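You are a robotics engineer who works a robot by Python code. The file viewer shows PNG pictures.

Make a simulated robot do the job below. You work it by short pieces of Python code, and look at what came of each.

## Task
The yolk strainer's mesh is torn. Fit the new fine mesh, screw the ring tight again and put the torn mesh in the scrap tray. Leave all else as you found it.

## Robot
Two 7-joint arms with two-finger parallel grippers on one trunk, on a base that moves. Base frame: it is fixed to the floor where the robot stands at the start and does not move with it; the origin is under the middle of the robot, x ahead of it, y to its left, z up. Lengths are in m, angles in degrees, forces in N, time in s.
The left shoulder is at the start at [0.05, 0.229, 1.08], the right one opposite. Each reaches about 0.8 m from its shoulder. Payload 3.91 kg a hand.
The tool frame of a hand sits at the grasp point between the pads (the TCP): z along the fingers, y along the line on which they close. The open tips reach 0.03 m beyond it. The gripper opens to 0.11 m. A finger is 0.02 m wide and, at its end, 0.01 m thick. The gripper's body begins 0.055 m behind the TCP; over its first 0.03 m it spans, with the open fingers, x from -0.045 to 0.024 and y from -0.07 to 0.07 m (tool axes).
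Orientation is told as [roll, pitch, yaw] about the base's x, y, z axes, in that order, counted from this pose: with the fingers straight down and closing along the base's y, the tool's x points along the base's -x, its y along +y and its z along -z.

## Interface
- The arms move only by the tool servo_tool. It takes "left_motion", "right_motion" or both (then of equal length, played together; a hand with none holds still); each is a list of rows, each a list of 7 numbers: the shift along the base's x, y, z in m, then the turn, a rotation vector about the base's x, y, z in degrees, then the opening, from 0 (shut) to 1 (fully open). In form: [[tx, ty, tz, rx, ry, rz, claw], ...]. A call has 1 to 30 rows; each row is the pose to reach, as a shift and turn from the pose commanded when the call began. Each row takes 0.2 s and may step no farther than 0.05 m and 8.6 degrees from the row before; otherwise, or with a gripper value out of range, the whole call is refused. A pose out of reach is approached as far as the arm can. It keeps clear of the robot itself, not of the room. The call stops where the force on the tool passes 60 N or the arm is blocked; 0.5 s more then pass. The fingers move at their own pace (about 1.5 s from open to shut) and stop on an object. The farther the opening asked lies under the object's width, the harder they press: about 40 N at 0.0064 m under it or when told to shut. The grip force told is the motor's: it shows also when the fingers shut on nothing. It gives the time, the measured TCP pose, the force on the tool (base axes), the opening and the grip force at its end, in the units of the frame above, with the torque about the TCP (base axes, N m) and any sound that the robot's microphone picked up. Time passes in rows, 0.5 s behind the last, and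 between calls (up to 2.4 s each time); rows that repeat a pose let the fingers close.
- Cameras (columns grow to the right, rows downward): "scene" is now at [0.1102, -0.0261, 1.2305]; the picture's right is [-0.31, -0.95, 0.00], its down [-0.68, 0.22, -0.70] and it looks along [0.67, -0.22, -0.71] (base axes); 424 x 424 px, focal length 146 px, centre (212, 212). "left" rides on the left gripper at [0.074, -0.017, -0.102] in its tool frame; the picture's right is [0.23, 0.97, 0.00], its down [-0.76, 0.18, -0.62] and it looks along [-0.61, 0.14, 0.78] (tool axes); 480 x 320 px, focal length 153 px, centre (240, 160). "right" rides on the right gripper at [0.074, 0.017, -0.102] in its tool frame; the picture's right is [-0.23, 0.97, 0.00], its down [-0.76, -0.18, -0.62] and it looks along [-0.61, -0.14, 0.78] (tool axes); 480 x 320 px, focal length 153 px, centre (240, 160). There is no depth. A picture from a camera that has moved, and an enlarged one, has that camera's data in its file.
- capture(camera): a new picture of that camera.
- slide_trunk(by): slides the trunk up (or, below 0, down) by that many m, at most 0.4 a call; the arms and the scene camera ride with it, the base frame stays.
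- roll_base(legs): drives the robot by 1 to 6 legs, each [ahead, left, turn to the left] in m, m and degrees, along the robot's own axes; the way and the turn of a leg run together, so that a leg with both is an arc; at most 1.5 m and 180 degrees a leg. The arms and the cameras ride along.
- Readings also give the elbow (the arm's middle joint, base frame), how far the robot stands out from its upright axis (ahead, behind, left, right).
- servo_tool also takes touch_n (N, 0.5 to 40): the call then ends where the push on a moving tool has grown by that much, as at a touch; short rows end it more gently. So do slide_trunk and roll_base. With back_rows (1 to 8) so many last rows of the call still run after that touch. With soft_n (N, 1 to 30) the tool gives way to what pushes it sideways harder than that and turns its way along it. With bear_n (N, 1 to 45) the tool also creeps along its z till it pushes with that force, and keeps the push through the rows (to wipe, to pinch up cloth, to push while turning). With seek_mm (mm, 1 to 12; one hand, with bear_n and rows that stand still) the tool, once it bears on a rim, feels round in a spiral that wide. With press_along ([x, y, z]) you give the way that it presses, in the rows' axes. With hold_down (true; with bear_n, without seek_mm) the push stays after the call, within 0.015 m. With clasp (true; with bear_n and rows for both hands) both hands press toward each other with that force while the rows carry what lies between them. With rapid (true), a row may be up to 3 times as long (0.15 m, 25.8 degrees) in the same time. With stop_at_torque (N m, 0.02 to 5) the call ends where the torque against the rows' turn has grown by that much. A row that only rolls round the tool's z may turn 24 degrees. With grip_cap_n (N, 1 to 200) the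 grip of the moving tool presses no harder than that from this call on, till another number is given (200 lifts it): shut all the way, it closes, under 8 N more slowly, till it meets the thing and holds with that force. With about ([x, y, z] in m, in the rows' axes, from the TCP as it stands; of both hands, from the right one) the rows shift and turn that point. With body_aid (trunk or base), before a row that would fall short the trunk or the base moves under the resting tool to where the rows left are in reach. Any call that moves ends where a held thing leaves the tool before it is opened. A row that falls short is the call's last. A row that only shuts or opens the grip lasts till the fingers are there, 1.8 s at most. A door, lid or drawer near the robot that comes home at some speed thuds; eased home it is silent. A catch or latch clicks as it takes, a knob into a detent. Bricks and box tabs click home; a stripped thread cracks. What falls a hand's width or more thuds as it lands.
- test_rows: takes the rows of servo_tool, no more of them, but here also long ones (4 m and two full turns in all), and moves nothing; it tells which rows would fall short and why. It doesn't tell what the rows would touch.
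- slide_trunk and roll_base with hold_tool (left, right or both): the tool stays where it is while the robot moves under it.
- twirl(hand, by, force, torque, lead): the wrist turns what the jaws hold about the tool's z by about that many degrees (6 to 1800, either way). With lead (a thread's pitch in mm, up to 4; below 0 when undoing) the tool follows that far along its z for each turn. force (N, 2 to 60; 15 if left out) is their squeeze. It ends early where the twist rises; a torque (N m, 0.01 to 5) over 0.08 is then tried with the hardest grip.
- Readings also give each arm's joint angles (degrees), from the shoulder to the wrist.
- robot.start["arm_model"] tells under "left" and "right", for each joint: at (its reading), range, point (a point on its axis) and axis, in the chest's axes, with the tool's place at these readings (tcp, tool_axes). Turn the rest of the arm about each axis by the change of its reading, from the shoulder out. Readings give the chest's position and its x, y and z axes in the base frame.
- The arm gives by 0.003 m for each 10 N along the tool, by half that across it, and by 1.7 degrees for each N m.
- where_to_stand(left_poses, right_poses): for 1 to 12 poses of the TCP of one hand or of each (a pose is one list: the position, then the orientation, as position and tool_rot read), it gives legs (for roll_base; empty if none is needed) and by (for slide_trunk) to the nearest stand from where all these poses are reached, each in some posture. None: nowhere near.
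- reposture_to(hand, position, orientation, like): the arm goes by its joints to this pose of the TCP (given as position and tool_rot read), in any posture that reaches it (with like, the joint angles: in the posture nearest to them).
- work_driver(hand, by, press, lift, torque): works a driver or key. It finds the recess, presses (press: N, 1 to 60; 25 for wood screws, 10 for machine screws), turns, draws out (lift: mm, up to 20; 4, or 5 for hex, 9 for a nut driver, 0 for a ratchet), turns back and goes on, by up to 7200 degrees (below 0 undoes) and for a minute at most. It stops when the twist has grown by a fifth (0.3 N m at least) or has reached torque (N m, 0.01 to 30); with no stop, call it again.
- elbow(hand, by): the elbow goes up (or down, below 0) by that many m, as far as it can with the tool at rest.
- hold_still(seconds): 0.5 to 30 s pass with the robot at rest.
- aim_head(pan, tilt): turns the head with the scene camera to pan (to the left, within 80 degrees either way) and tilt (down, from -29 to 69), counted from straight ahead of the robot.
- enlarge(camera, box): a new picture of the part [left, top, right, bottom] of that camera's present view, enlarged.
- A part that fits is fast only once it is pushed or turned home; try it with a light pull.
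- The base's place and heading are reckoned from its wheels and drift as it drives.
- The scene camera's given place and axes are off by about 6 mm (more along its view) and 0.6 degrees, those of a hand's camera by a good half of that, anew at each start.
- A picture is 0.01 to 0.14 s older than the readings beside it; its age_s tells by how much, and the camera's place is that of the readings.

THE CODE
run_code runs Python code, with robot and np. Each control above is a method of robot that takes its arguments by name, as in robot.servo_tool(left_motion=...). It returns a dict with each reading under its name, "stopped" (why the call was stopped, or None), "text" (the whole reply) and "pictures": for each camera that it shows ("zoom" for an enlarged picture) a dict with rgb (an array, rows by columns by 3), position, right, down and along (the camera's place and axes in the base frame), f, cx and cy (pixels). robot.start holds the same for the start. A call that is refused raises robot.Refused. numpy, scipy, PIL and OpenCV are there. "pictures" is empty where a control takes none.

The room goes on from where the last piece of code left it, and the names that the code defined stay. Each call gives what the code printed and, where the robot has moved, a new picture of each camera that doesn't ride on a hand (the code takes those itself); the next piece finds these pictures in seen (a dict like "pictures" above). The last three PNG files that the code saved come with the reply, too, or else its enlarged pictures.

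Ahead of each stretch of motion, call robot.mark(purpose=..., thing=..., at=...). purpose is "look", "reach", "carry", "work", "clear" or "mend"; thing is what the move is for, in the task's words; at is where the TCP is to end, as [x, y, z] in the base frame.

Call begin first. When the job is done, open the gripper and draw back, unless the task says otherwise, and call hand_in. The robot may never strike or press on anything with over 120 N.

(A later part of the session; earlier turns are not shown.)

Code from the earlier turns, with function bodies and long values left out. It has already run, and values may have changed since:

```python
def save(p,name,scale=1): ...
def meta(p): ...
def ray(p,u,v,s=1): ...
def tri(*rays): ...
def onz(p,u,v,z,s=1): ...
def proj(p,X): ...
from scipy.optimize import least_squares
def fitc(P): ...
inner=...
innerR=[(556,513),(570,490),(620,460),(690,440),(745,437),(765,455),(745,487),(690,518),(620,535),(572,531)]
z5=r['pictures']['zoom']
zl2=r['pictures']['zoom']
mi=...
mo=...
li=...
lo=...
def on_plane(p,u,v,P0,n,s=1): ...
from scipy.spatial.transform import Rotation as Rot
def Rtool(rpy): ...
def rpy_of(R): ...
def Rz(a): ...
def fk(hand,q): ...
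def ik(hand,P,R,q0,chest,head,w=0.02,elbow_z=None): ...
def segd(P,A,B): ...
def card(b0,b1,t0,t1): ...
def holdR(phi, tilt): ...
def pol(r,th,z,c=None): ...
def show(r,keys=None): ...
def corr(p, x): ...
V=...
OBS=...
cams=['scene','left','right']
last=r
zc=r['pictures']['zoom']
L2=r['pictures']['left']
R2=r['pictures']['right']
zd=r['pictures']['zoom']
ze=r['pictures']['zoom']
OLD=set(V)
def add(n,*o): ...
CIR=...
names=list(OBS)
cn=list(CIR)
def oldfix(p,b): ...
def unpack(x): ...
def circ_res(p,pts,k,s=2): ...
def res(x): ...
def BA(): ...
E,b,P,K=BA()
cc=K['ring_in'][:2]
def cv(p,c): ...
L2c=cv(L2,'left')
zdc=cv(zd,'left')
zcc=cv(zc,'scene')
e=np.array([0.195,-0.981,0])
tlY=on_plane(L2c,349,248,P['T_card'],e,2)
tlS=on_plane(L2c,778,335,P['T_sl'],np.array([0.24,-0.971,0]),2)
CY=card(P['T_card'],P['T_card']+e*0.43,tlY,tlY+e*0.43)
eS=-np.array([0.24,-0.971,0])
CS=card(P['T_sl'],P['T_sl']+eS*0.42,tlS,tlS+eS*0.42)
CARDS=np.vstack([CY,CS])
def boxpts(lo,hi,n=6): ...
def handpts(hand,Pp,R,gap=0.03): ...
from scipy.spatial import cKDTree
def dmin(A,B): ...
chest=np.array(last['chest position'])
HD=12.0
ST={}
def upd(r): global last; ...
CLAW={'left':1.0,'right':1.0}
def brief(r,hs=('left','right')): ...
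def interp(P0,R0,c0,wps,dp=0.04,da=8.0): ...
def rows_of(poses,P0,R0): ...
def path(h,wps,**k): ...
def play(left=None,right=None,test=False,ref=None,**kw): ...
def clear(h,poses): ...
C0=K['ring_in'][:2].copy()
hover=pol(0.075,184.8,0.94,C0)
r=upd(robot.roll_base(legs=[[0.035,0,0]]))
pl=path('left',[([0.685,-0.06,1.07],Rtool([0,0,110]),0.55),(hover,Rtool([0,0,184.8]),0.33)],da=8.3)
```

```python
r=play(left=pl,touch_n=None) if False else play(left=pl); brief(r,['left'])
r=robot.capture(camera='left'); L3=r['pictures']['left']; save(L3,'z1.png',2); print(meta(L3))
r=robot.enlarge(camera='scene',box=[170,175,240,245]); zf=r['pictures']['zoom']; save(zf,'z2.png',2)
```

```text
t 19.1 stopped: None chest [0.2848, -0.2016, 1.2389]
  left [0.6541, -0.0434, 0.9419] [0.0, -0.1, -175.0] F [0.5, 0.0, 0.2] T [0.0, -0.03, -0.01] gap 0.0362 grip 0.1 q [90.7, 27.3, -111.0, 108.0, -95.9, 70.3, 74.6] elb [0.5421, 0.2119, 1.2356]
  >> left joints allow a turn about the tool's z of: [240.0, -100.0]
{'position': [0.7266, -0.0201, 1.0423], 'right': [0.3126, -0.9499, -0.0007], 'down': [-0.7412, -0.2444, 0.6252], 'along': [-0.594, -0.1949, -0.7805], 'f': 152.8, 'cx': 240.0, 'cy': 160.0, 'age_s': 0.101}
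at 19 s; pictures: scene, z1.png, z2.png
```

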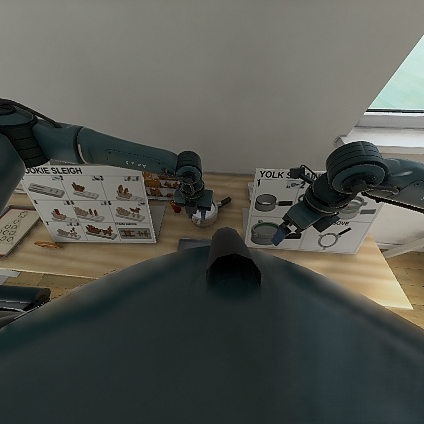

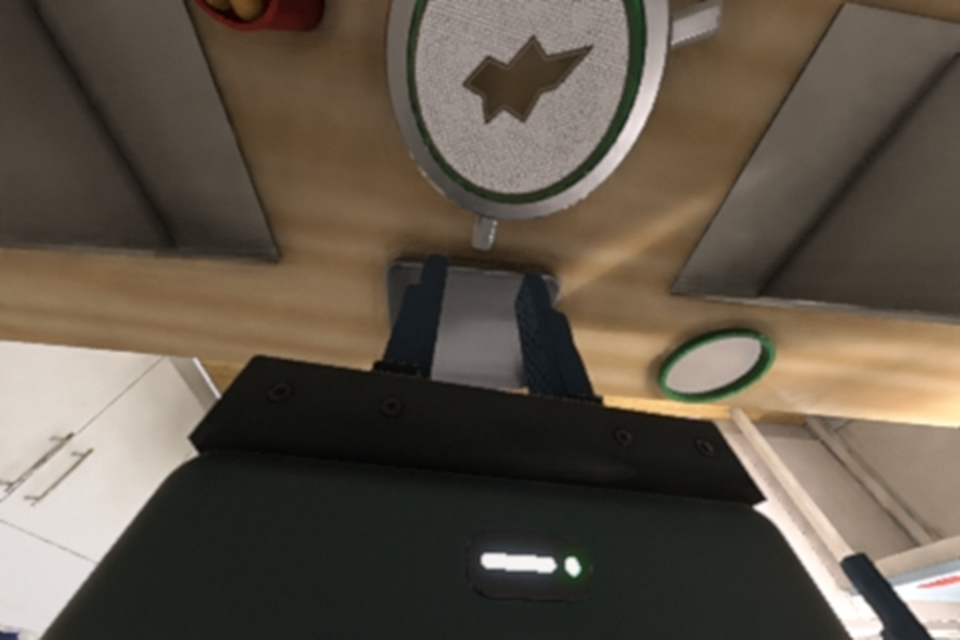

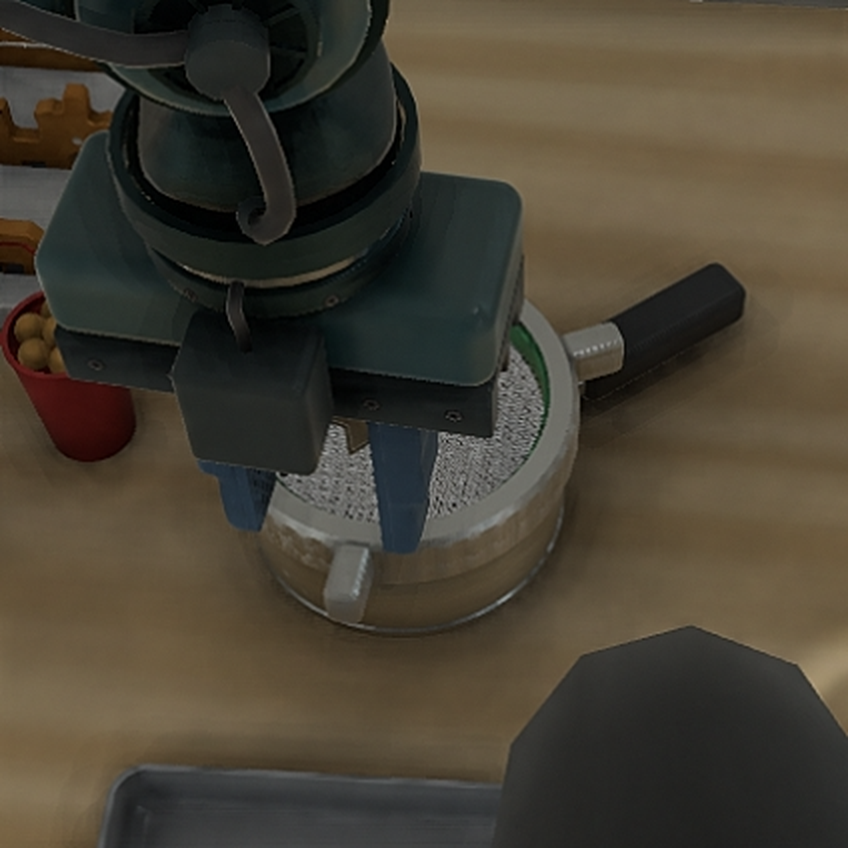

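```python
r=robot.enlarge(camera='left',box=[175,70,310,160]); zg=r['pictures']['zoom']; save(zg,'z1.png',2)
r=robot.enlarge(camera='left',box=[180,0,369,126]); zh=r['pictures']['zoom']; save(zh,'z2.png',2)
r=robot.enlarge(camera='scene',box=[183,203,213,233]); zi=r['pictures']['zoom']; save(zi,'z3.png',2)
Pl,Rl=ST['left']['P'],ST['left']['R']; g=ST['left']['gap']/2
for nm,p,c in (('zg',zg,'left'),('zi',zi,'scene')):
    for X in ([0.01,-g,0.03],[0.01,-g-0.01,0.03],[0.01,g,0.03],[0.01,g+0.01,0.03],[-0.01,-g,0.03],[-0.01,-g-0.01,0.03],[-0.01,g,0.03],[-0.01,g+0.01,0.03]):
        print(nm,np.round(X,3),np.round(2*proj(p,Pl+Rl@X)),np.round(2*proj(cv(p,c),Pl+Rl@X)))
    print('lug',np.round(2*proj(cv(p,c),P['lugN'])))
```

```text
zg [ 0.01  -0.018  0.03 ] [340. 386.] [346. 425.]
zg [ 0.01  -0.028  0.03 ] [263. 369.] [273. 410.]
zg [0.01  0.018 0.03 ] [607. 443.] [597. 477.]
zg [0.01  0.028 0.03 ] [678. 458.] [663. 491.]
zg [-0.01  -0.018  0.03 ] [318. 514.] [324. 543.]
zg [-0.01  -0.028  0.03 ] [246. 500.] [257. 530.]
zg [-0.01   0.018  0.03 ] [565. 563.] [557. 587.]
zg [-0.01   0.028  0.03 ] [630. 576.] [619. 599.]
lug [451. 420.]
zi [ 0.01  -0.018  0.03 ] [299. 286.] [294. 332.]
zi [ 0.01  -0.028  0.03 ] [227. 275.] [221. 322.]
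zi [0.01  0.018 0.03 ] [560. 329.] [563. 372.]
zi [0.01  0.028 0.03 ] [633. 340.] [637. 383.]
zi [-0.01  -0.018  0.03 ] [260. 410.] [255. 460.]
zi [-0.01  -0.028  0.03 ] [187. 398.] [181. 448.]
zi [-0.01   0.018  0.03 ] [526. 454.] [529. 501.]
zi [-0.01   0.028  0.03 ] [600. 466.] [606. 513.]
lug [428. 599.]
at 19 s; pictures: z1.png, z2.png, z3.png
```

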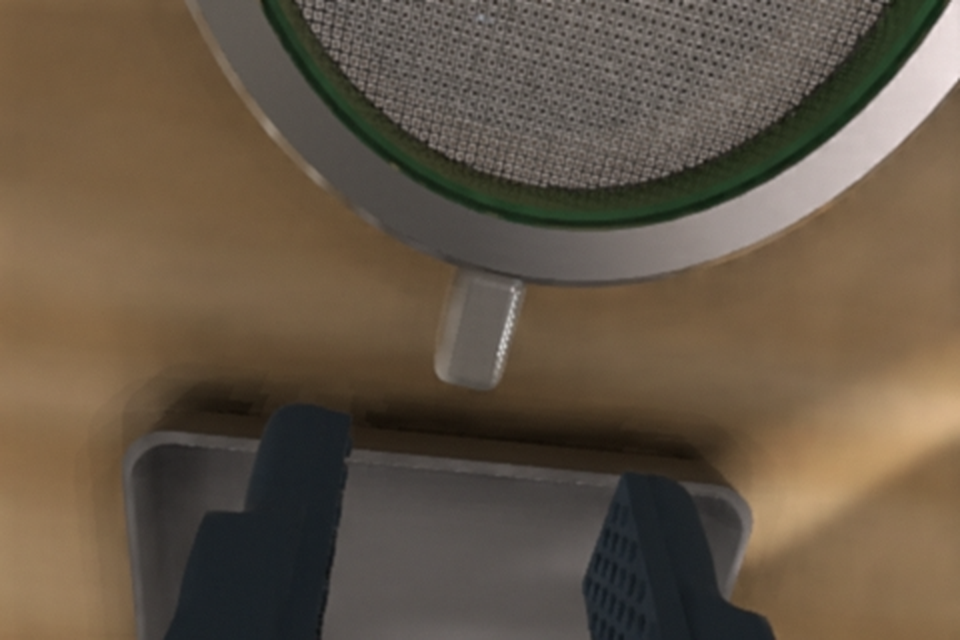

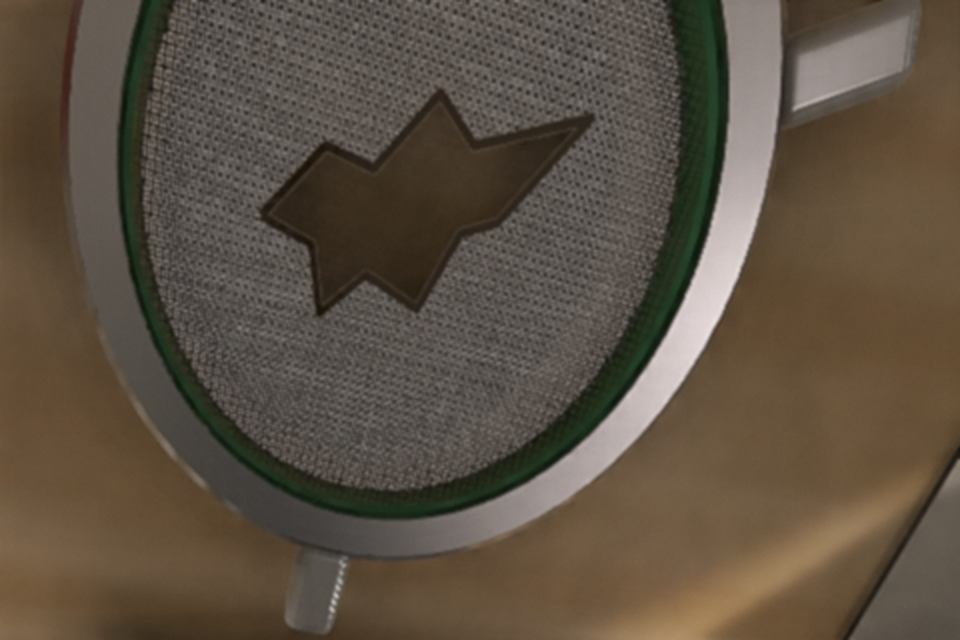

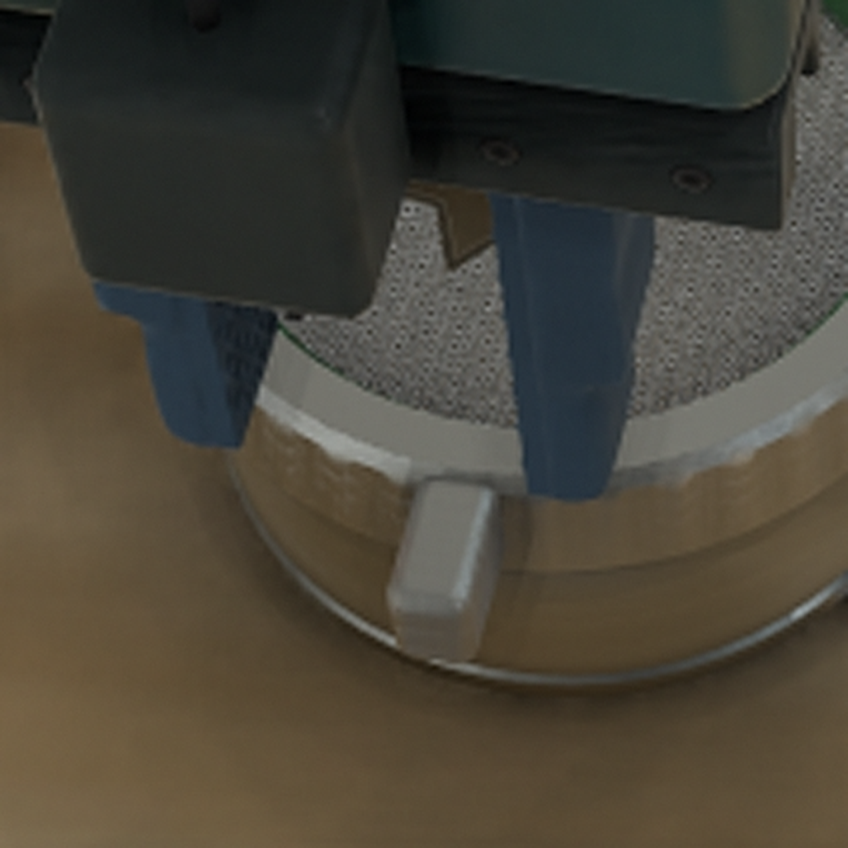

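```python
MID={'zc','zd','L2','R2','ze'}
V.update({'zg':(zg,'left'),'zh':(zh,'left'),'L3':(L3,'left'),'zf':(zf,'scene'),'zi':(zi,'scene')})
add('tear1',('zh',595,114)); add('tear2',('zh',259,214)); add('tear3',('zh',440,87)); add('tear4',('zh',319,318)); add('tear5',('zh',418,313))
add('T_card',('L3',672,293)); add('T_sl',('L3',279,262)); add('T_flap',('L3',846,3))
add('Y_FL',('zg',137,442),('zf',122,773)); add('Y_FR',('zg',741,496))
add('lugN',('zg',467,384),('zi',425,603)); add('lugF',('zh',917,30),('zf',618,333))
add('H_1',('zf',718,263)); add('H_2',('zf',744,289))
CIR['ring_in'].append(('zh',[(135,0),(119,150),(140,300),(200,420),(290,492),(400,519),(520,490),(630,385),(700,255),(728,100),(724,10)]))
CIR['ring_in'].append(('zg',[(260,5),(330,112),(450,200),(590,228),(740,195),(860,110),(945,15)]))
FING=[('zg',(1,-1),349,414),('zg',(1,1),624,474),('zg',(-1,1),583,578),('zi',(-1,-1),241,446),('zi',(-1,1),528,496)]
FP={'zg':(Pl.copy(),Rl.copy(),g),'zi':(Pl.copy(),Rl.copy(),g)}
GRP={'zr':0,'zl':1,'zl2':1,'zb':2,'zd':3,'L2':3,'R2':4,'ze':4,'zg':5,'zh':5,'L3':5}
def rays(p,pts):
    pts=np.array(pts,float)/2
    d=np.array(p['along'])+np.outer((pts[:,0]-p['cx'])/p['f'],p['right'])+np.outer((pts[:,1]-p['cy'])/p['f'],p['down'])
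    return np.array(p['position']),d/np.linalg.norm(d,axis=1)[:,None]
def circ_res(p,pts,k):
    O,d=rays(p,pts); t=(k[2]-O[2])/d[:,2]; X=O+d*t[:,None]; w=X[:,:2]-k[:2]; n=np.linalg.norm(w,axis=1)[:,None]
    Y=np.c_[k[:2]+w/n*k[3],np.full(len(d),k[2])]; tang=np.c_[-w[:,1],w[:,0],np.zeros(len(d))]/n
    m=np.cross(d,tang); m/=np.linalg.norm(m,axis=1)[:,None]
    return ((Y-O)*m).sum(1)/t
NG=6
def unpack2(x):
    E,b,P,K=unpack(x); k=21+3*len(names)+4*len(cn)
    return E,b,P,K,x[k:k+3],x[k+3:k+5],x[k+5:].reshape(NG,6)
def res2(x):
    E,b,P,K,b2,fw,G=unpack2(x); o=[]; VC={}
    for k,(p,c) in V.items():
        q=corr(p,E[c]+(G[GRP[k]] if k in GRP else 0))
        VC[k]=oldfix(q,b) if k in OLD else oldfix(q,b2) if k in MID else q
    for n in names:
        for v,u,w in OBS[n]:
            p=VC[v]; sg=(0.0015 if p['f']>200 else 0.004)
            if n[:2] in ('Y_','lu','cu'): sg=np.hypot(sg,0.001/np.linalg.norm(P[n]-p['position']))
            o+=list((proj(p,P[n])-np.array([u,w])/2)/p['f']/sg)
    for n in cn:
        for v,pts in CIR[n]: o+=list(circ_res(VC[v],pts,K[n])/0.003)
    for v,(sx,sy),u,w in FING:
        Pp,R,g_=FP[v]; p=corr(V[v][0],E[V[v][1]]); X=Pp+R@np.array([sx*fw[0],sy*(g_+fw[1]),0.03])
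        o+=list((proj(p,X)-np.array([u,w])/2)/p['f']/0.003)
    o+=[(fw[0]-0.009)/0.001,fw[1]/0.0005]
    for c in cams:
        s=1 if c=='scene' else 0.55
        o+=list(E[c][:3]/(np.array([.005,.005,.008])*s))+list(E[c][3:]/(0.5*s))
    o+=list(b/np.array([.01,.01,.6]))+list(b2/np.array([.002,.002,.15]))+list((G/np.array([.0008]*3+[.08]*3)).ravel())
    for pre in ('T_','Y_','lug','tear','H_'):
        zz=np.array([P[n][2] for n in names if n.startswith(pre)]); o+=list((zz-zz.mean())/0.0007)
    o+=list((K['mesh_in'][:3]-K['mesh_out'][:3])/0.0005)
    return np.array(o)
x0=np.r_[np.zeros(21),np.concatenate([P[n] for n in names]),np.concatenate([K[n] for n in cn]),np.zeros(3),0.009,0,np.zeros(6*NG)]
s=least_squares(res2,x0,loss='soft_l1',x_scale='jac',max_nfev=25); E,b,P,K,b2,fw,G=unpack2(s.x)
np.set_printoptions(suppress=True)
print('rms',np.sqrt(np.mean(s.fun**2)),'base',np.round(b,4),np.round(b2,4),fw)
for c in cams: print(c,np.round(E[c],4))
for n in names: print(n,np.round(P[n],4))
for n in cn: print(n,np.round(K[n],4))
cc=K['ring_in'][:2]
for n in ('lugN','lugL','lugF','H_1','H_2','Y_FR','cup','T_card'):
    w=P[n][:2]-cc; print(n,round(np.linalg.norm(w),4),round(np.degrees(np.arctan2(w[1],w[0])),1))
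zgc=cv(zg,'left'); zt=K['ring_in'][2]
print('lug edges',[onz(zgc,u,v,zt-0.002,2) for u,v in [(457,270),(526,281),(434,372),(500,385)]])
print('outer',fitc([onz(cv(zh,'left'),u,v,zt-0.001,2) for u,v in [(78,0),(65,150),(100,330),(190,470),(280,535),(420,557),(560,510),(690,380),(765,210),(787,30)]]))
```

```text
rms 0.6982473456510505 base [ 0.0005 -0.0049  0.3273] [-0.0004 -0.0004  0.0824] [0.0091113  0.00077131]
scene [ 0.0006 -0.0008  0.0188  0.336  -0.0271  0.8694]
left [-0.0017 -0.0023 -0.0021  0.1354 -0.056   0.2401]
right [ 0.0008 -0.0013 -0.0006 -0.234  -0.2738  0.341 ]
lugN [ 0.6509 -0.0442  0.8679]
lugL [0.7675 0.0354 0.8673]
lugF [ 0.7789 -0.1059  0.8659]
tear1 [ 0.7556 -0.0639  0.856 ]
tear2 [ 0.7236 -0.0108  0.8561]
T_card [ 0.6334 -0.236   0.8044]
T_flap [ 0.8206 -0.1989  0.8037]
T_sl [0.5567 0.1089 0.8042]
T_slflap [0.7414 0.1548 0.8034]
Y_FR [ 0.6231 -0.1217  0.8199]
Y_FL [0.594  0.0161 0.8205]
Y_NR [ 0.4842 -0.1515  0.8188]
Y_NL [ 0.4541 -0.0132  0.8208]
cup [0.7317 0.0894 0.8614]
H_1 [ 0.8496 -0.1293  0.8312]
H_2 [ 0.8404 -0.1427  0.8311]
tear3 [ 0.7504 -0.0362  0.8555]
tear4 [ 0.7113 -0.027   0.8562]
tear5 [ 0.7182 -0.0457  0.856 ]
ring_in [ 0.7322 -0.0378  0.8683  0.0529]
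mesh_in [ 0.5663 -0.3461  0.8134  0.0508]
mesh_out [ 0.5661 -0.3461  0.8137  0.0572]
lugN 0.0815 -175.5
lugL 0.0813 64.2
lugF 0.0826 -55.5
H_1 0.1488 -37.9
H_2 0.1507 -44.1
Y_FR 0.1376 -142.4
cup 0.1272 90.2
T_card 0.2215 -116.5
lug edges [array([ 0.6686, -0.0364,  0.8663]), array([ 0.6704, -0.0477,  0.8663]), array([ 0.6505, -0.0381,  0.8663]), array([ 0.6517, -0.0497,  0.8663])]
outer (array([ 0.732 , -0.0379,  0.062 ]), array([ 0.0001,  0.    ,  0.0001, -0.0003,  0.    , -0.0003,  0.0003,
        0.0003, -0.0001, -0.0002]))
at 19 s; pictures: none, as the robot has not moved
```

```python
C0=np.array([0.7321,-0.0378]); RG=0.0745; ZG=0.880; TH0=184.3
gp=pol(RG,TH0,ZG,C0)
robot.mark(purpose='reach',thing='ring lug',at=[float(v) for v in gp])
pl=path('left',[(gp+[0,0,0.025],Rtool([0,0,TH0]),0.28,2),(gp,Rtool([0,0,TH0]),0.24,2)])
r=play(left=pl,touch_n=8); brief(r,['left'])
if not r['stopped']:
    r=play(left=[(gp,Rtool([0,0,TH0]),0.0)]); brief(r,['left'])
r=robot.enlarge(camera='left',box=[130,30,370,190]); zj=r['pictures']['zoom']; save(zj,'z1.png',2)
r=robot.enlarge(camera='scene',box=[175,190,225,240]); save(r['pictures']['zoom'],'z2.png',2)
C1=np.array([0.775,-0.040]); TH1=71.0
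def swing(Ca,Cb,ta,tb,z,n,fs=lambda s:min(1,1.25*s),claw=0.0,rg=None):
    out=[]
    for i in range(1,n+1):
        s_=i/n; c=Ca+(Cb-Ca)*fs(s_); th=ta+(tb-ta)*s_
        out.append((pol(RG if rg is None else rg,th,z,c),Rtool([0,0,th]),claw))
    return out
pl=swing(C0,C1,TH0,TH1,ZG,16)
q=np.array(last['left_joint angles']); chest=np.array(last['chest position'])
for p_,R,c in pl[::3]:
    q,e_,er,pts=ik('left',p_,R,q,chest,11.9); print(np.round(q),round(e_,4),np.round(pts[3],3),round(segd(CARDS,pts[3],pts[5]),3),dmin(handpts('left',p_,R),CARDS))
```

```text
t 22.1 stopped: None chest [0.2848, -0.2016, 1.2389]
  left [0.6568, -0.0444, 0.8793] [-0.3, 0.2, -175.9] F [0.3, -0.4, -0.4] T [0.01, 0.0, -0.01] gap 0.0261 grip 0.1 q [83.7, 24.7, -114.2, 102.2, -102.5, 65.5, 73.7] elb [0.544, 0.2031, 1.1968]
  >> left joints allow a turn about the tool's z of: [240.0, -100.0]
t 22.6 stopped: None chest [0.2848, -0.2015, 1.2389]
  left [0.6585, -0.0421, 0.8802] [0.3, -0.3, -175.9] F [-0.3, -0.3, 0.7] T [0.07, -0.09, -0.07] gap 0.0112 grip 40.4 q [83.7, 25.2, -113.9, 102.0, -101.7, 65.2, 72.7] elb [0.5367, 0.2025, 1.1965]
  >> left joints allow a turn about the tool's z of: [240.0, -100.0]
[  84.   26. -115.  102. -102.   65.   65.] 0.0 [0.541 0.208 1.202] 0.128 0.085
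[  85.   28. -116.   99.  -99.   63.   38.] 0.0 [0.534 0.218 1.208] 0.112 0.06
[  86.   28. -115.   93.  -96.   63.    9.] 0.0 [0.533 0.219 1.209] 0.092 0.066
[  85.   27. -114.   84.  -92.   63.  -19.] 0.0 [0.539 0.211 1.205] 0.076 0.077
[  83.   22. -112.   73.  -89.   65.  -48.] 0.0 [0.55  0.192 1.197] 0.07 0.072
[  82.   18. -110.   63.  -87.   66.  -75.] 0.0 [0.561 0.17  1.19 ] 0.075 0.085
at 23 s; pictures: scene, z1.png, z2.png
```

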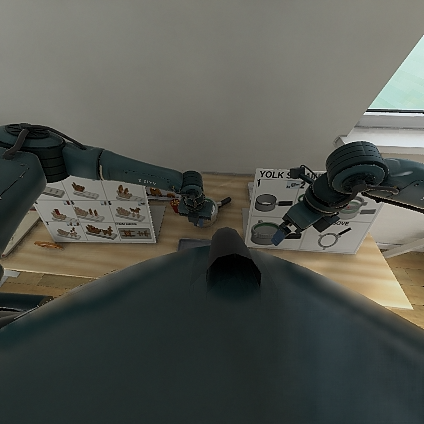

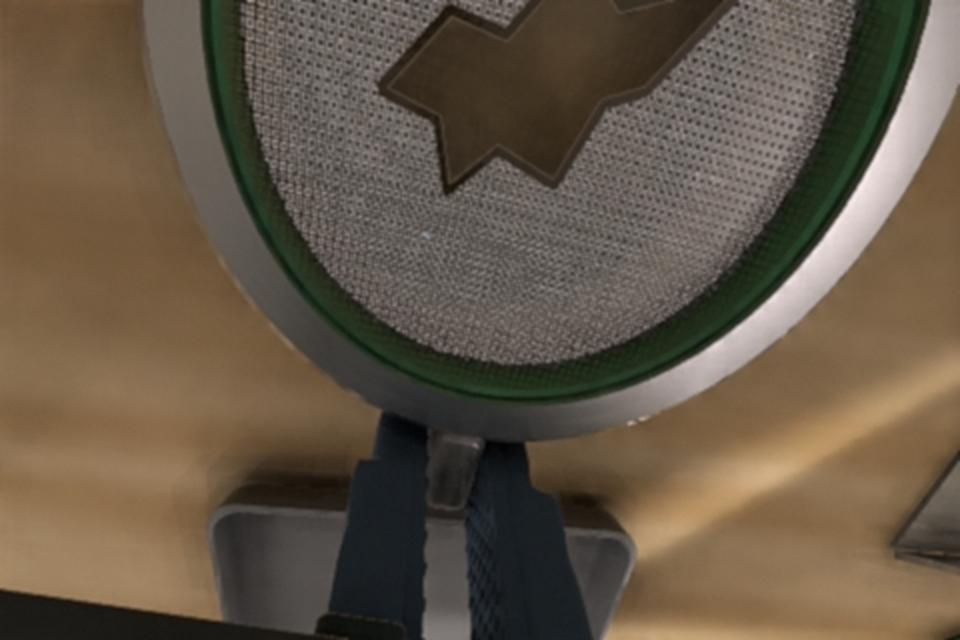

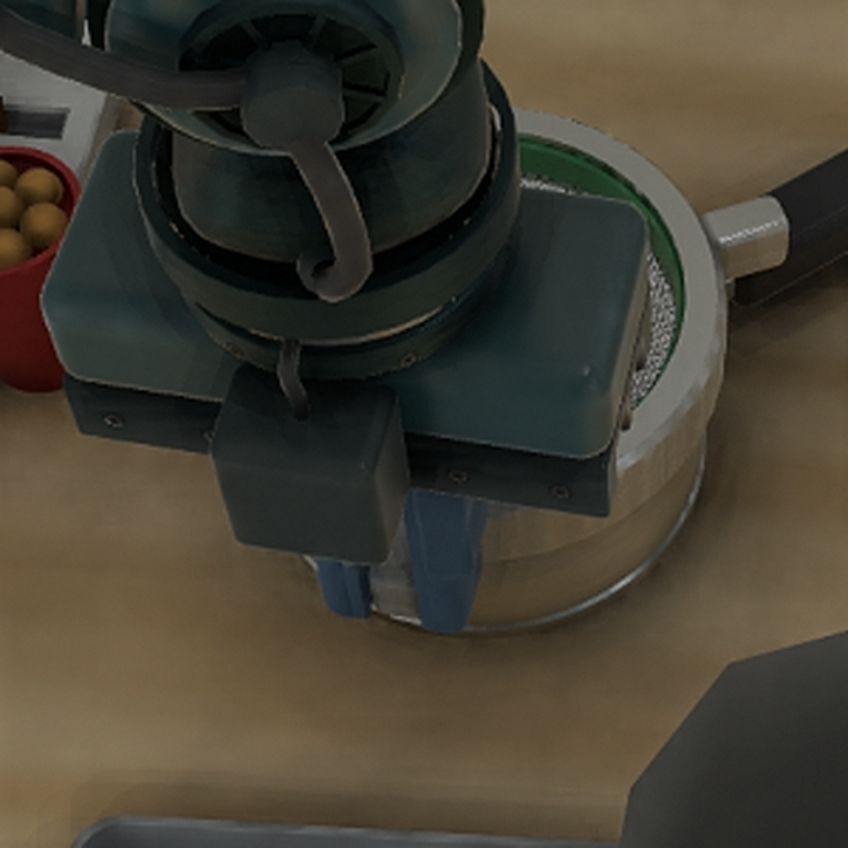

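```python
def in_tool(h,X,r=None):
    r=r or last; return Rtool(r[h+'_tool_rot']).T@(np.array(X)-np.array(r[h+'_position']))
zjc=cv(zj,'left')
pin=[(203,0),(204,110),(240,235),(310,330),(400,382),(530,404),(650,380),(770,295),(865,175),(928,10)]
pout=[(143,0),(150,110),(200,250),(290,360),(380,412),(540,441),(660,420),(790,335),(900,200),(958,90)]
for z in (0.866,0.868,0.870):
    a=fitc([onz(zjc,u,v,z,2) for u,v in pin])[0]; o=fitc([onz(zjc,u,v,z-0.001,2) for u,v in pout])[0]
    print(z,a,o,np.round(in_tool('left',[a[0],a[1],z]),4))
CMD={'left':(np.array([0.6584,-0.0426,0.8803]),Rtool([0.2,-0.17,184.3])),'right':(ST['right']['P'].copy(),ST['right']['R'].copy())}
def path(h,wps,**k): return interp(CMD[h][0],CMD[h][1],CLAW[h],wps,**k)
def blend(A,B,w):
    return (A[0]+(B[0]-A[0])*w, Rot.from_rotvec(Rot.from_matrix(B[1]@A[1].T).as_rotvec()*w).as_matrix()@A[1])
def play(left=None,right=None,test=False,free=True,**kw):
    n=max(len(p) for p in (left,right) if p); a={}
    for h,p in (('left',left),('right',right)):
        if p: a[h+'_motion']=rows_of(list(p)+[p[-1]]*(n-len(p)),*CMD[h])
    if test: return robot.test_rows(**a)['text']
    r=upd(robot.servo_tool(**a,**kw))
    for h,p in (('left',left),('right',right)):
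        if p:
            CLAW[h]=p[-1][2]; M=(ST[h]['P'],ST[h]['R']); T=(np.array(p[-1][0]),p[-1][1])
            off=np.linalg.norm(M[0]-T[0]); ang=np.degrees(Rot.from_matrix(M[1]@T[1].T).magnitude())
            if r['stopped'] or off>0.008 or ang>3: CMD[h]=(M[0].copy(),M[1].copy()); print('  (resync',h,round(off,4),round(ang,1),')')
            elif free and np.linalg.norm(r[h+'_wrist_force'])<3: CMD[h]=blend(T,M,0.25)
            else: CMD[h]=T
    return r
```

```text
0.866 [ 0.731  -0.0372  0.0543] [ 0.7303 -0.038   0.0632] [0.0727 0.0002 0.0138]
0.868 [ 0.731  -0.0368  0.0533] [ 0.7305 -0.0376  0.0621] [ 0.0728 -0.0002  0.0118]
0.87 [ 0.731  -0.0365  0.0524] [ 0.7306 -0.0373  0.0611] [ 0.0728 -0.0005  0.0098]
at 23 s; pictures: none, as the robot has not moved
```

```python
RG=0.0733; ZG=0.8803
C0m=(CMD['left'][0]+CMD['left'][1][:,0]*RG)[:2]; print(C0m)
pl=swing(C0m,C1,TH0,TH1,ZG,16)
print(play(left=pl,test=True))
robot.mark(purpose='work',thing='yolk strainer (turn its handle toward the right hand)',at=[float(v) for v in pl[-1][0]])
r=play(left=pl,touch_n=12); brief(r,['left'])
r=robot.enlarge(camera='scene',box=[170,170,240,240]); zk=r['pictures']['zoom']; save(zk,'z1.png',2)
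r=robot.capture(camera='left'); L4=r['pictures']['left']; save(L4,'z2.png',2)
```

```text
[ 0.73149335 -0.03710408]
every row is in reach
t 30.0 stopped: None chest [0.2843, -0.203, 1.2335]
  left [0.7992, 0.0291, 0.8801] [0.0, -0.2, 70.7] F [-1.8, 1.5, 4.5] T [0.03, -0.18, -0.08] gap 0.0112 grip 39.6 q [83.7, 17.8, -112.3, 64.4, -85.0, 65.7, -74.4] elb [0.5631, 0.168, 1.1903]
  >> left joints allow a turn about the tool's z of: [90.0, -250.0]
at 30 s; pictures: scene, z1.png, z2.png
```

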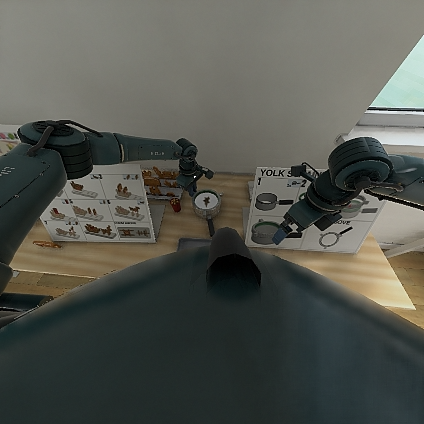

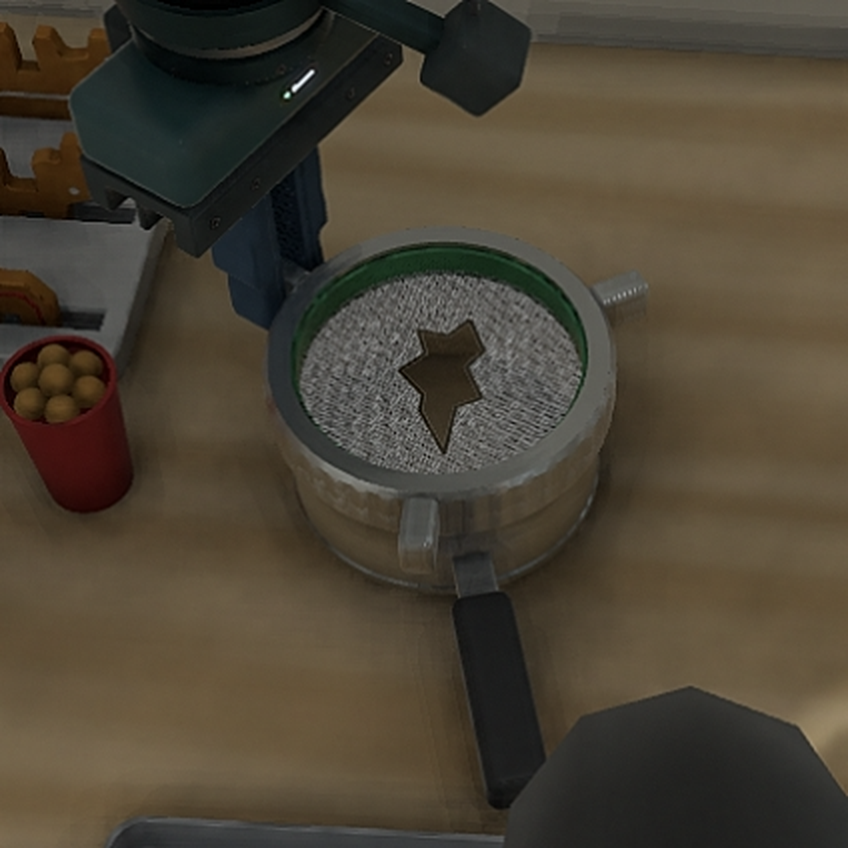

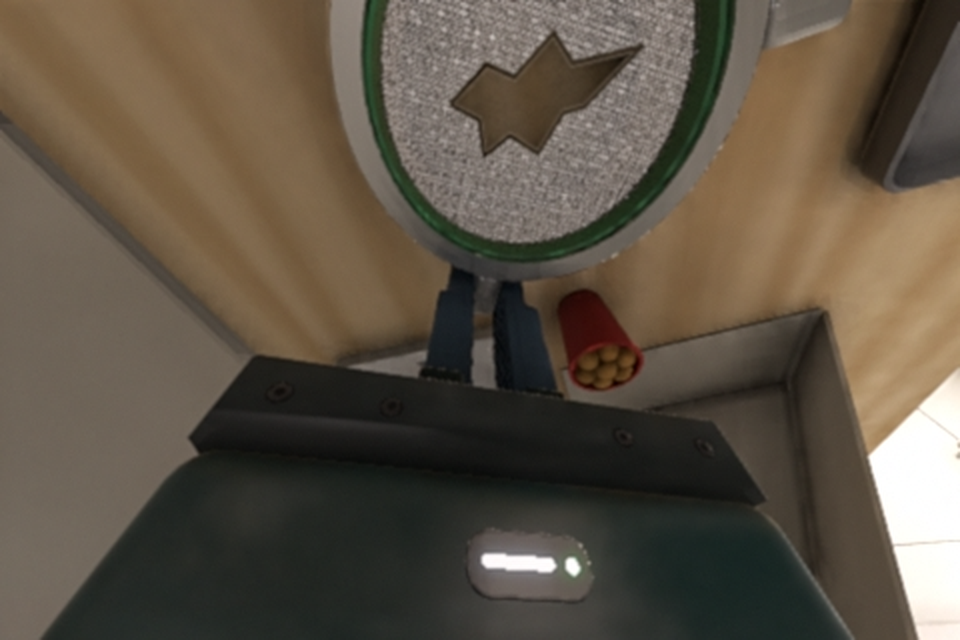

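```python
zkc=cv(zk,'scene')
print('ring',fitc([onz(zkc,u,v,0.8683,2) for u,v in [(291,370),(308,310),(365,260),(445,241),(520,257),(575,310),(588,365),(565,425),(500,464),(435,473),(360,455),(308,415)]]))
hp=[onz(zkc,u,v,0.830,2) for u,v in [(453,603),(511,596),(487,788),(545,778)]]
print(hp)
for a in ((hp[0]+hp[1])/2,(hp[2]+hp[3])/2):
    w=a[:2]-C1; print(np.linalg.norm(w),np.degrees(np.arctan2(w[1],w[0]))%360)
print(np.linalg.norm(hp[0]-hp[1]),np.linalg.norm(hp[2]-hp[3]),'end bottom',onz(zkc,500,807,0.815,2),onz(zkc,500,807,0.82,2),'tray',onz(zkc,490,833,0.82,2))
chest=np.array(last['chest position'])
PHI=205.5
for tilt in (35,40,45):
    R=holdR(PHI,tilt); tip=pol(0.112,PHI,0.817,C1); Ph=tip-R[:,2]*0.03
    H=handpts('right',Ph,R,0.045)
    q,e_,er,pts=ik('right',Ph,R,np.array([50,25,-87,110,-150,65,50.]),chest,11.9)
    print(tilt,np.round(Ph,3),'card',dmin(H,CARDS),np.round(q),round(e_,4),np.round(pts[3],3),[ (th,dmin(H,handpts('left',pol(RG,th,ZG,C1),Rtool([0,0,th])))) for th in (120,130,140,150)])
    pre=Ph+np.array([0,0,0.045])-R[:,2]*0.01
    pr=path('right',[([0.63,-0.2,0.965],holdR(213,tilt*0.55),0.65),(pre,R,0.42)])
    print(len(pr),clear('right',pr),play(right=pr+interp(pre,R,0.42,[(Ph,R,0.42)]),test=True))
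```

```text
ring (array([ 0.7746, -0.0416,  0.053 ]), array([ 0.0004, -0.0004, -0.0001,  0.0005,  0.0004, -0.0011, -0.0006,
        0.0014,  0.0004, -0.0004, -0.0008,  0.0003]))
[array([ 0.6979, -0.067 ,  0.83  ]), array([ 0.7058, -0.0857,  0.83  ]), array([ 0.6333, -0.0972,  0.83  ]), array([ 0.6416, -0.1145,  0.83  ])]
0.08168381112558355 206.4238902210767
0.15249991803276491 205.58207002393428
0.020300246303924494 0.01918801709400948 end bottom [ 0.6345 -0.1011  0.815 ] [ 0.6323 -0.1017  0.82  ] tray [ 0.6226 -0.101   0.82  ]
35 [ 0.658 -0.096  0.842] card 0.049 [  55.   15. -101.  105. -164.   78.   89.] 0.0 [ 0.634 -0.428  1.055] [(120, 0.031), (130, 0.02), (140, 0.013), (150, 0.005)]
8 0.025 every row is in reach
40 [ 0.657 -0.097  0.84 ] card 0.048 [  67.   11. -117.  106. -164.   76.  106.] 0.0 [ 0.663 -0.399  1.105] [(120, 0.042), (130, 0.033), (140, 0.025), (150, 0.016)]
8 0.025 every row is in reach
45 [ 0.655 -0.097  0.838] card 0.047 [  77.    2. -131.  106. -164.   75.  124.] 0.0 [ 0.673 -0.353  1.15 ] [(120, 0.054), (130, 0.046), (140, 0.038), (150, 0.026)]
8 0.024 every row is in reach
at 30 s; pictures: scene
```

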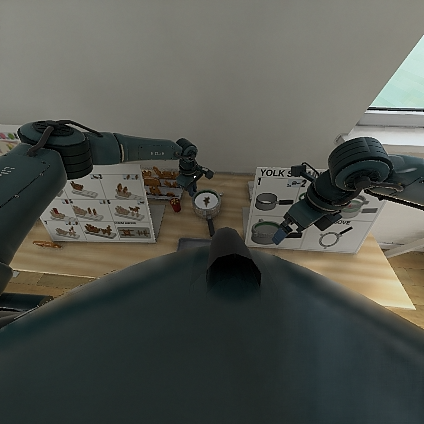

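```python
CMD['right']=(ST['right']['P'].copy(),ST['right']['R'].copy()); print(CMD['right'][0])
PHI=205.8; TILT=37
RH=holdR(PHI,TILT); PH=pol(0.112,PHI,0.816,C1)-RH[:,2]*0.03
pre=PH+np.array([0,0,0.04])-RH[:,2]*0.01
pr=path('right',[([0.605,-0.22,0.965],holdR(214,18),0.62),([0.63,-0.125,0.925],holdR(208,32),0.45),(pre,RH,0.42)],dp=0.035)
print(len(pr),clear('right',pr),play(right=pr,test=True))
robot.mark(purpose='reach',thing='strainer handle',at=[float(v) for v in PH])
r=play(right=pr); brief(r)
r=robot.capture(camera='right'); R3=r['pictures']['right']; save(R3,'z1.png',2)
r=robot.enlarge(camera='right',box=[140,20,350,160]); zm=r['pictures']['zoom']; save(zm,'z2.png',2)
```

```text
[ 0.6288 -0.3327  1.0212]
10 0.039 every row is in reach
t 32.4 stopped: None chest [0.2844, -0.2032, 1.2335]
  left [0.7991, 0.0289, 0.8802] [0.0, -0.3, 70.8] F [0.9, 1.6, 1.8] T [-0.1, 0.03, -0.09] gap 0.0112 grip 39.9 q [83.7, 17.8, -112.4, 64.5, -85.1, 65.6, -74.3] elb [0.5619, 0.17, 1.1934]
  right [0.654, -0.0993, 0.8859] [-0.1, 36.8, -154.3] F [0.7, 1.1, 0.1] T [-0.01, -0.04, 0.0] gap 0.0464 grip 0.1 q [54.8, 17.4, -96.0, 112.8, -164.1, 85.3, 85.9] elb [0.636, -0.4372, 1.0571]
  >> right joints allow a turn about the tool's z of: [80.0, -320.0]
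at 32 s; pictures: scene, z1.png, z2.png
```

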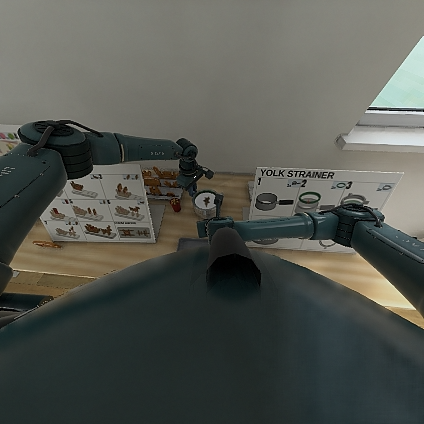

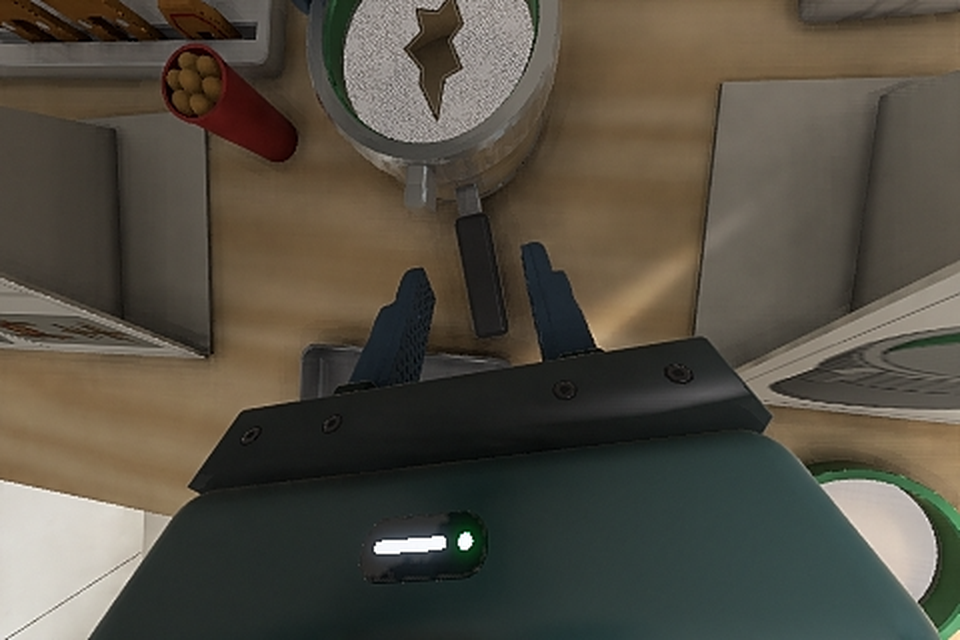

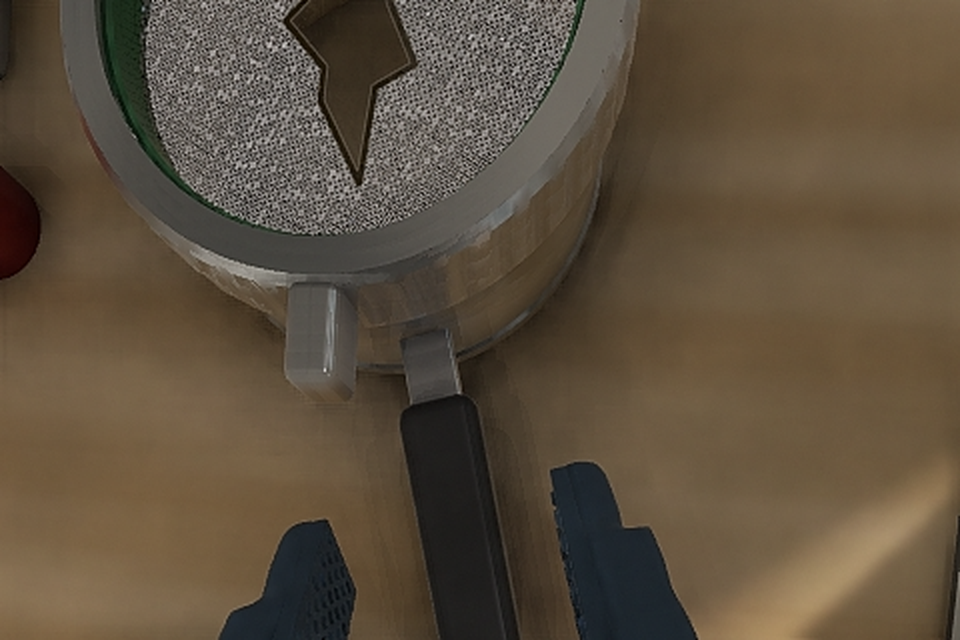

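```python
zmc=cv(zm,'right'); R3c=cv(R3,'right')
print('tear tip',tri(ray(zmc,360,186,2),ray(zkc,445,455,2),ray(cv(L4,'left'),645,44,2)))
print('ring',fitc([onz(zmc,u,v,0.8683,2) for u,v in [(98,5),(108,90),(150,165),(230,220),(320,236),(420,217),(500,160),(560,75),(583,10)]]))
print('handle near stem L',tri(ray(zmc,403,412,2),ray(zkc,455,600,2)),'R',tri(ray(zmc,472,399,2),ray(zkc,509,593,2)))
print('handle end L',tri(ray(R3c,476,336,2),ray(zkc,489,792,2)))
for z in (0.828,0.832):
    pts=[onz(zmc,u,v,z,2) for u,v in [(401,420),(474,405),(434,638),(510,635)]]+[onz(R3c,u,v,z,2) for u,v in [(475,336),(507,331)]]
    print(z,[np.round(RH.T@(p-PH),4) for p in pts])
for X in ([0.009,-0.0232,0.03],[0.009,0.0232,0.03],[-0.009,-0.0232,0.03]):
    print(np.round(2*proj(zmc,ST['right']['P']+ST['right']['R']@X)))
```

```text
tear tip (array([ 0.7404, -0.0516,  0.8561]), [0.0014, 0.0012, 0.0004])
ring (array([ 0.7736, -0.0388,  0.0525]), array([-0.0005,  0.0005,  0.0006, -0.0004, -0.0007,  0.0003,  0.0003,
        0.    , -0.0001]))
handle near stem L (array([ 0.6996, -0.0661,  0.8301]), [0.0012, 0.0012]) R (array([ 0.707 , -0.0833,  0.83  ]), [0.0014, 0.0014])
handle end L (array([ 0.6351, -0.0954,  0.8235]), [0.0019, 0.0019])
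0.828 [array([ 0.0331, -0.0115,  0.0399]), array([0.0326, 0.0082, 0.0395]), array([-0.0137, -0.0138,  0.0047]), array([-0.016 ,  0.0063,  0.0029]), array([-0.0223, -0.0127, -0.0018]), array([-0.0227,  0.0072, -0.0021])]
0.832 [array([ 0.0345, -0.0109,  0.036 ]), array([0.0341, 0.0085, 0.0356]), array([-0.0113, -0.0131,  0.0015]), array([-0.0135,  0.0066, -0.0002]), array([-0.0196, -0.0119, -0.0048]), array([-0.02  ,  0.0074, -0.0051])]
[337. 522.]
[553. 475.]
[364. 589.]
at 32 s; pictures: none, as the robot has not moved
```

```python
PH=PH-RH[:,1]*0.0012
r=play(right=path('right',[(PH+[0,0,0.018],RH,0.38,1),(PH,RH,0.33,1)]),touch_n=10); brief(r,['right'])
if not r['stopped']:
    r=play(right=[(*CMD['right'],0.0)],free=False); brief(r)
r=robot.capture(camera='right'); R4=r['pictures']['right']; save(R4,'z1.png',2)
r=robot.enlarge(camera='scene',box=[170,170,240,240]); save(r['pictures']['zoom'],'z2.png',2)
```

```text
t 34.7 stopped: None chest [0.2843, -0.2031, 1.234]
  right [0.6589, -0.0969, 0.8391] [0.1, 36.9, -154.4] F [0.5, 0.6, 0.0] T [0.0, 0.0, -0.03] gap 0.0364 grip 0.1 q [59.8, 14.3, -107.8, 105.0, -164.1, 76.5, 95.7] elb [0.6486, -0.4194, 1.0732]
  >> right joints allow a turn about the tool's z of: [70.0, -310.0]
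t 35.5 stopped: None chest [0.2844, -0.2031, 1.234]
  left [0.7991, 0.0289, 0.8801] [0.0, -0.3, 70.9] F [0.3, -0.4, 3.7] T [0.03, 0.0, -0.06] gap 0.0112 grip 40.4 q [83.7, 17.8, -112.4, 64.5, -85.1, 65.6, -74.2] elb [0.5619, 0.17, 1.1934]
  right [0.6587, -0.097, 0.8393] [0.1, 36.9, -154.3] F [0.3, -0.3, -0.6] T [-0.04, -0.01, -0.04] gap 0.0218 grip 40.2 q [59.8, 14.3, -107.8, 105.0, -164.1, 76.6, 95.7] elb [0.6468, -0.4176, 1.0744]
  >> right joints allow a turn about the tool's z of: [70.0, -310.0]
at 36 s; pictures: scene, z1.png, z2.png
```

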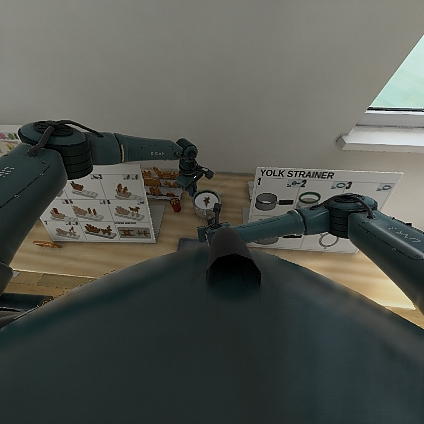

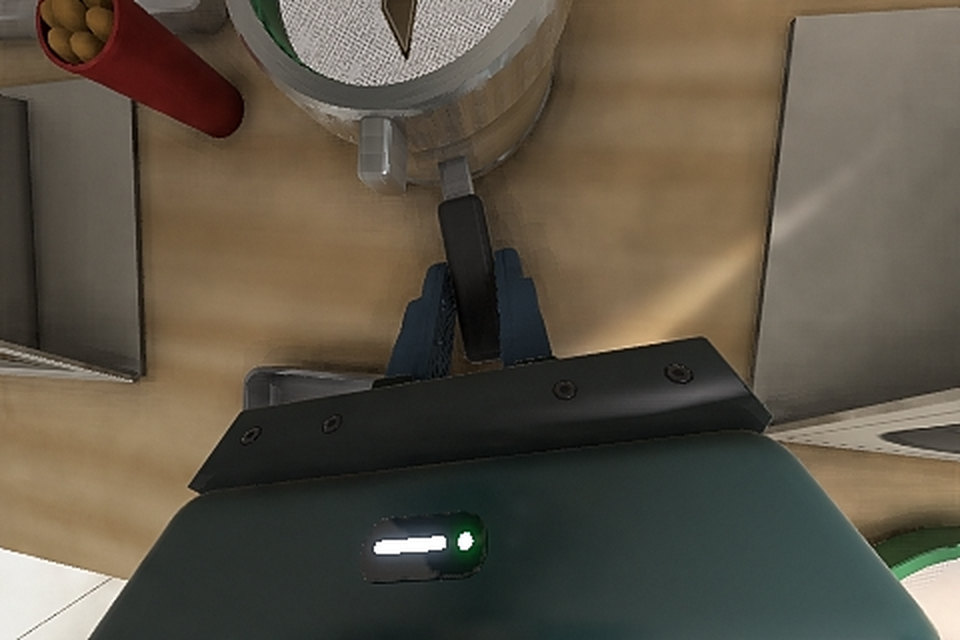

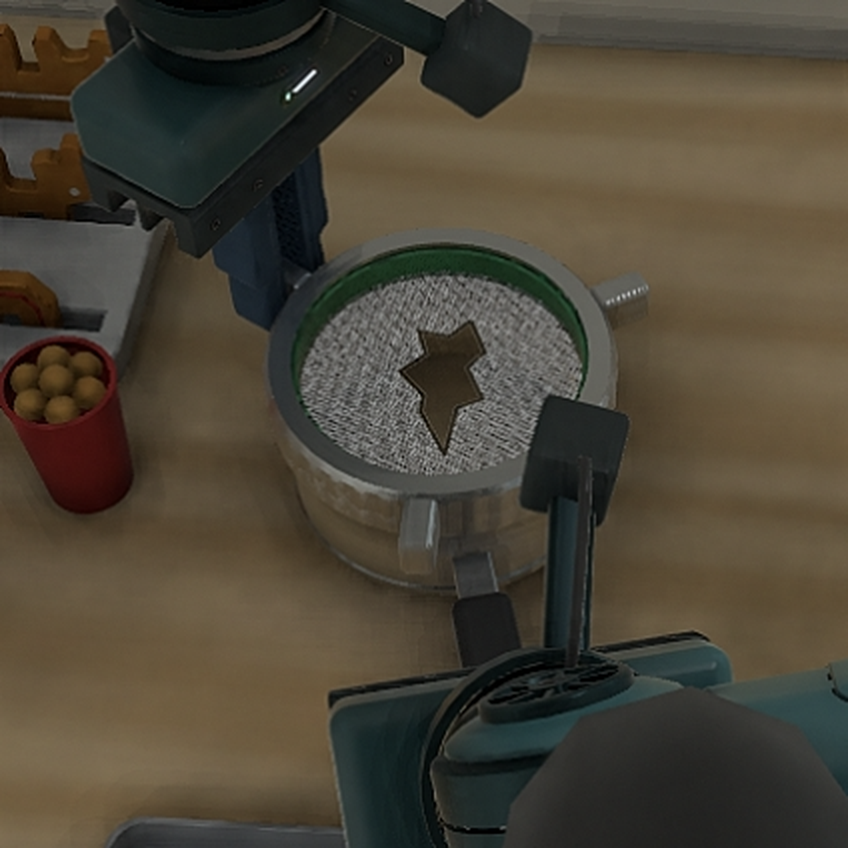

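```python
C1=np.array([0.7750,-0.0402]); print(CMD['left'][0],rpy_of(CMD['left'][1]),(CMD['left'][0]+CMD['left'][1][:,0]*RG))
def arc(t0,t1,z0,z1,step=8.0,claw=0.0,c=None,rg=None):
    n=max(1,int(np.ceil(abs(t1-t0)/step)))
    return [(pol(RG if rg is None else rg,t0+(t1-t0)*i/n,z0+(z1-z0)*i/n,C1 if c is None else c),Rtool([0,0,t0+(t1-t0)*i/n]),claw) for i in range(1,n+1)]
def axis_torque(r,h,c=None):
    c=C1 if c is None else c
    p=np.array(r[h+'_position']); F=np.array(r[h+'_wrist_force'])
    return round(float(r[h+'_ft_torque'][2]+(p[0]-c[0])*F[1]-(p[1]-c[1])*F[0]),2)
robot.mark(purpose='work',thing='ring (unscrew)',at=[float(v) for v in pol(RG,135,0.881,C1)])
r=play(left=arc(71,85,ZG,ZG+0.0005,step=2),free=False,touch_n=35); brief(r); print(axis_torque(r,'left'),axis_torque(r,'right'))
r=robot.capture(camera='right'); save(r['pictures']['right'],'z1.png',2)
r=robot.enlarge(camera='scene',box=[170,170,240,240]); save(r['pictures']['zoom'],'z2.png',2)
```

```text
[0.79886415 0.02930651 0.8803    ] [ 0.  0. 71.] [ 0.775  -0.04    0.8803]
t 37.3 stopped: None chest [0.2844, -0.203, 1.234]
  left [0.7829, 0.0338, 0.8801] [-0.1, -0.3, 83.8] F [1.8, 2.5, 0.8] T [0.23, 0.13, -0.59] gap 0.0114 grip 40.0 q [84.6, 20.9, -113.3, 70.5, -86.5, 64.6, -58.3] elb [0.5541, 0.1835, 1.1993]
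  right [0.6568, -0.0966, 0.8392] [-0.1, 37.0, -153.6] F [-0.8, -3.2, 1.0] T [0.03, -0.01, 0.4] gap 0.0218 grip 40.2 q [60.0, 14.6, -108.0, 105.4, -164.1, 76.0, 95.2] elb [0.6501, -0.423, 1.072]
  >> left joints allow a turn about the tool's z of: [110.0, -230.0]
-0.7 0.73
at 37 s; pictures: scene, z1.png, z2.png
```

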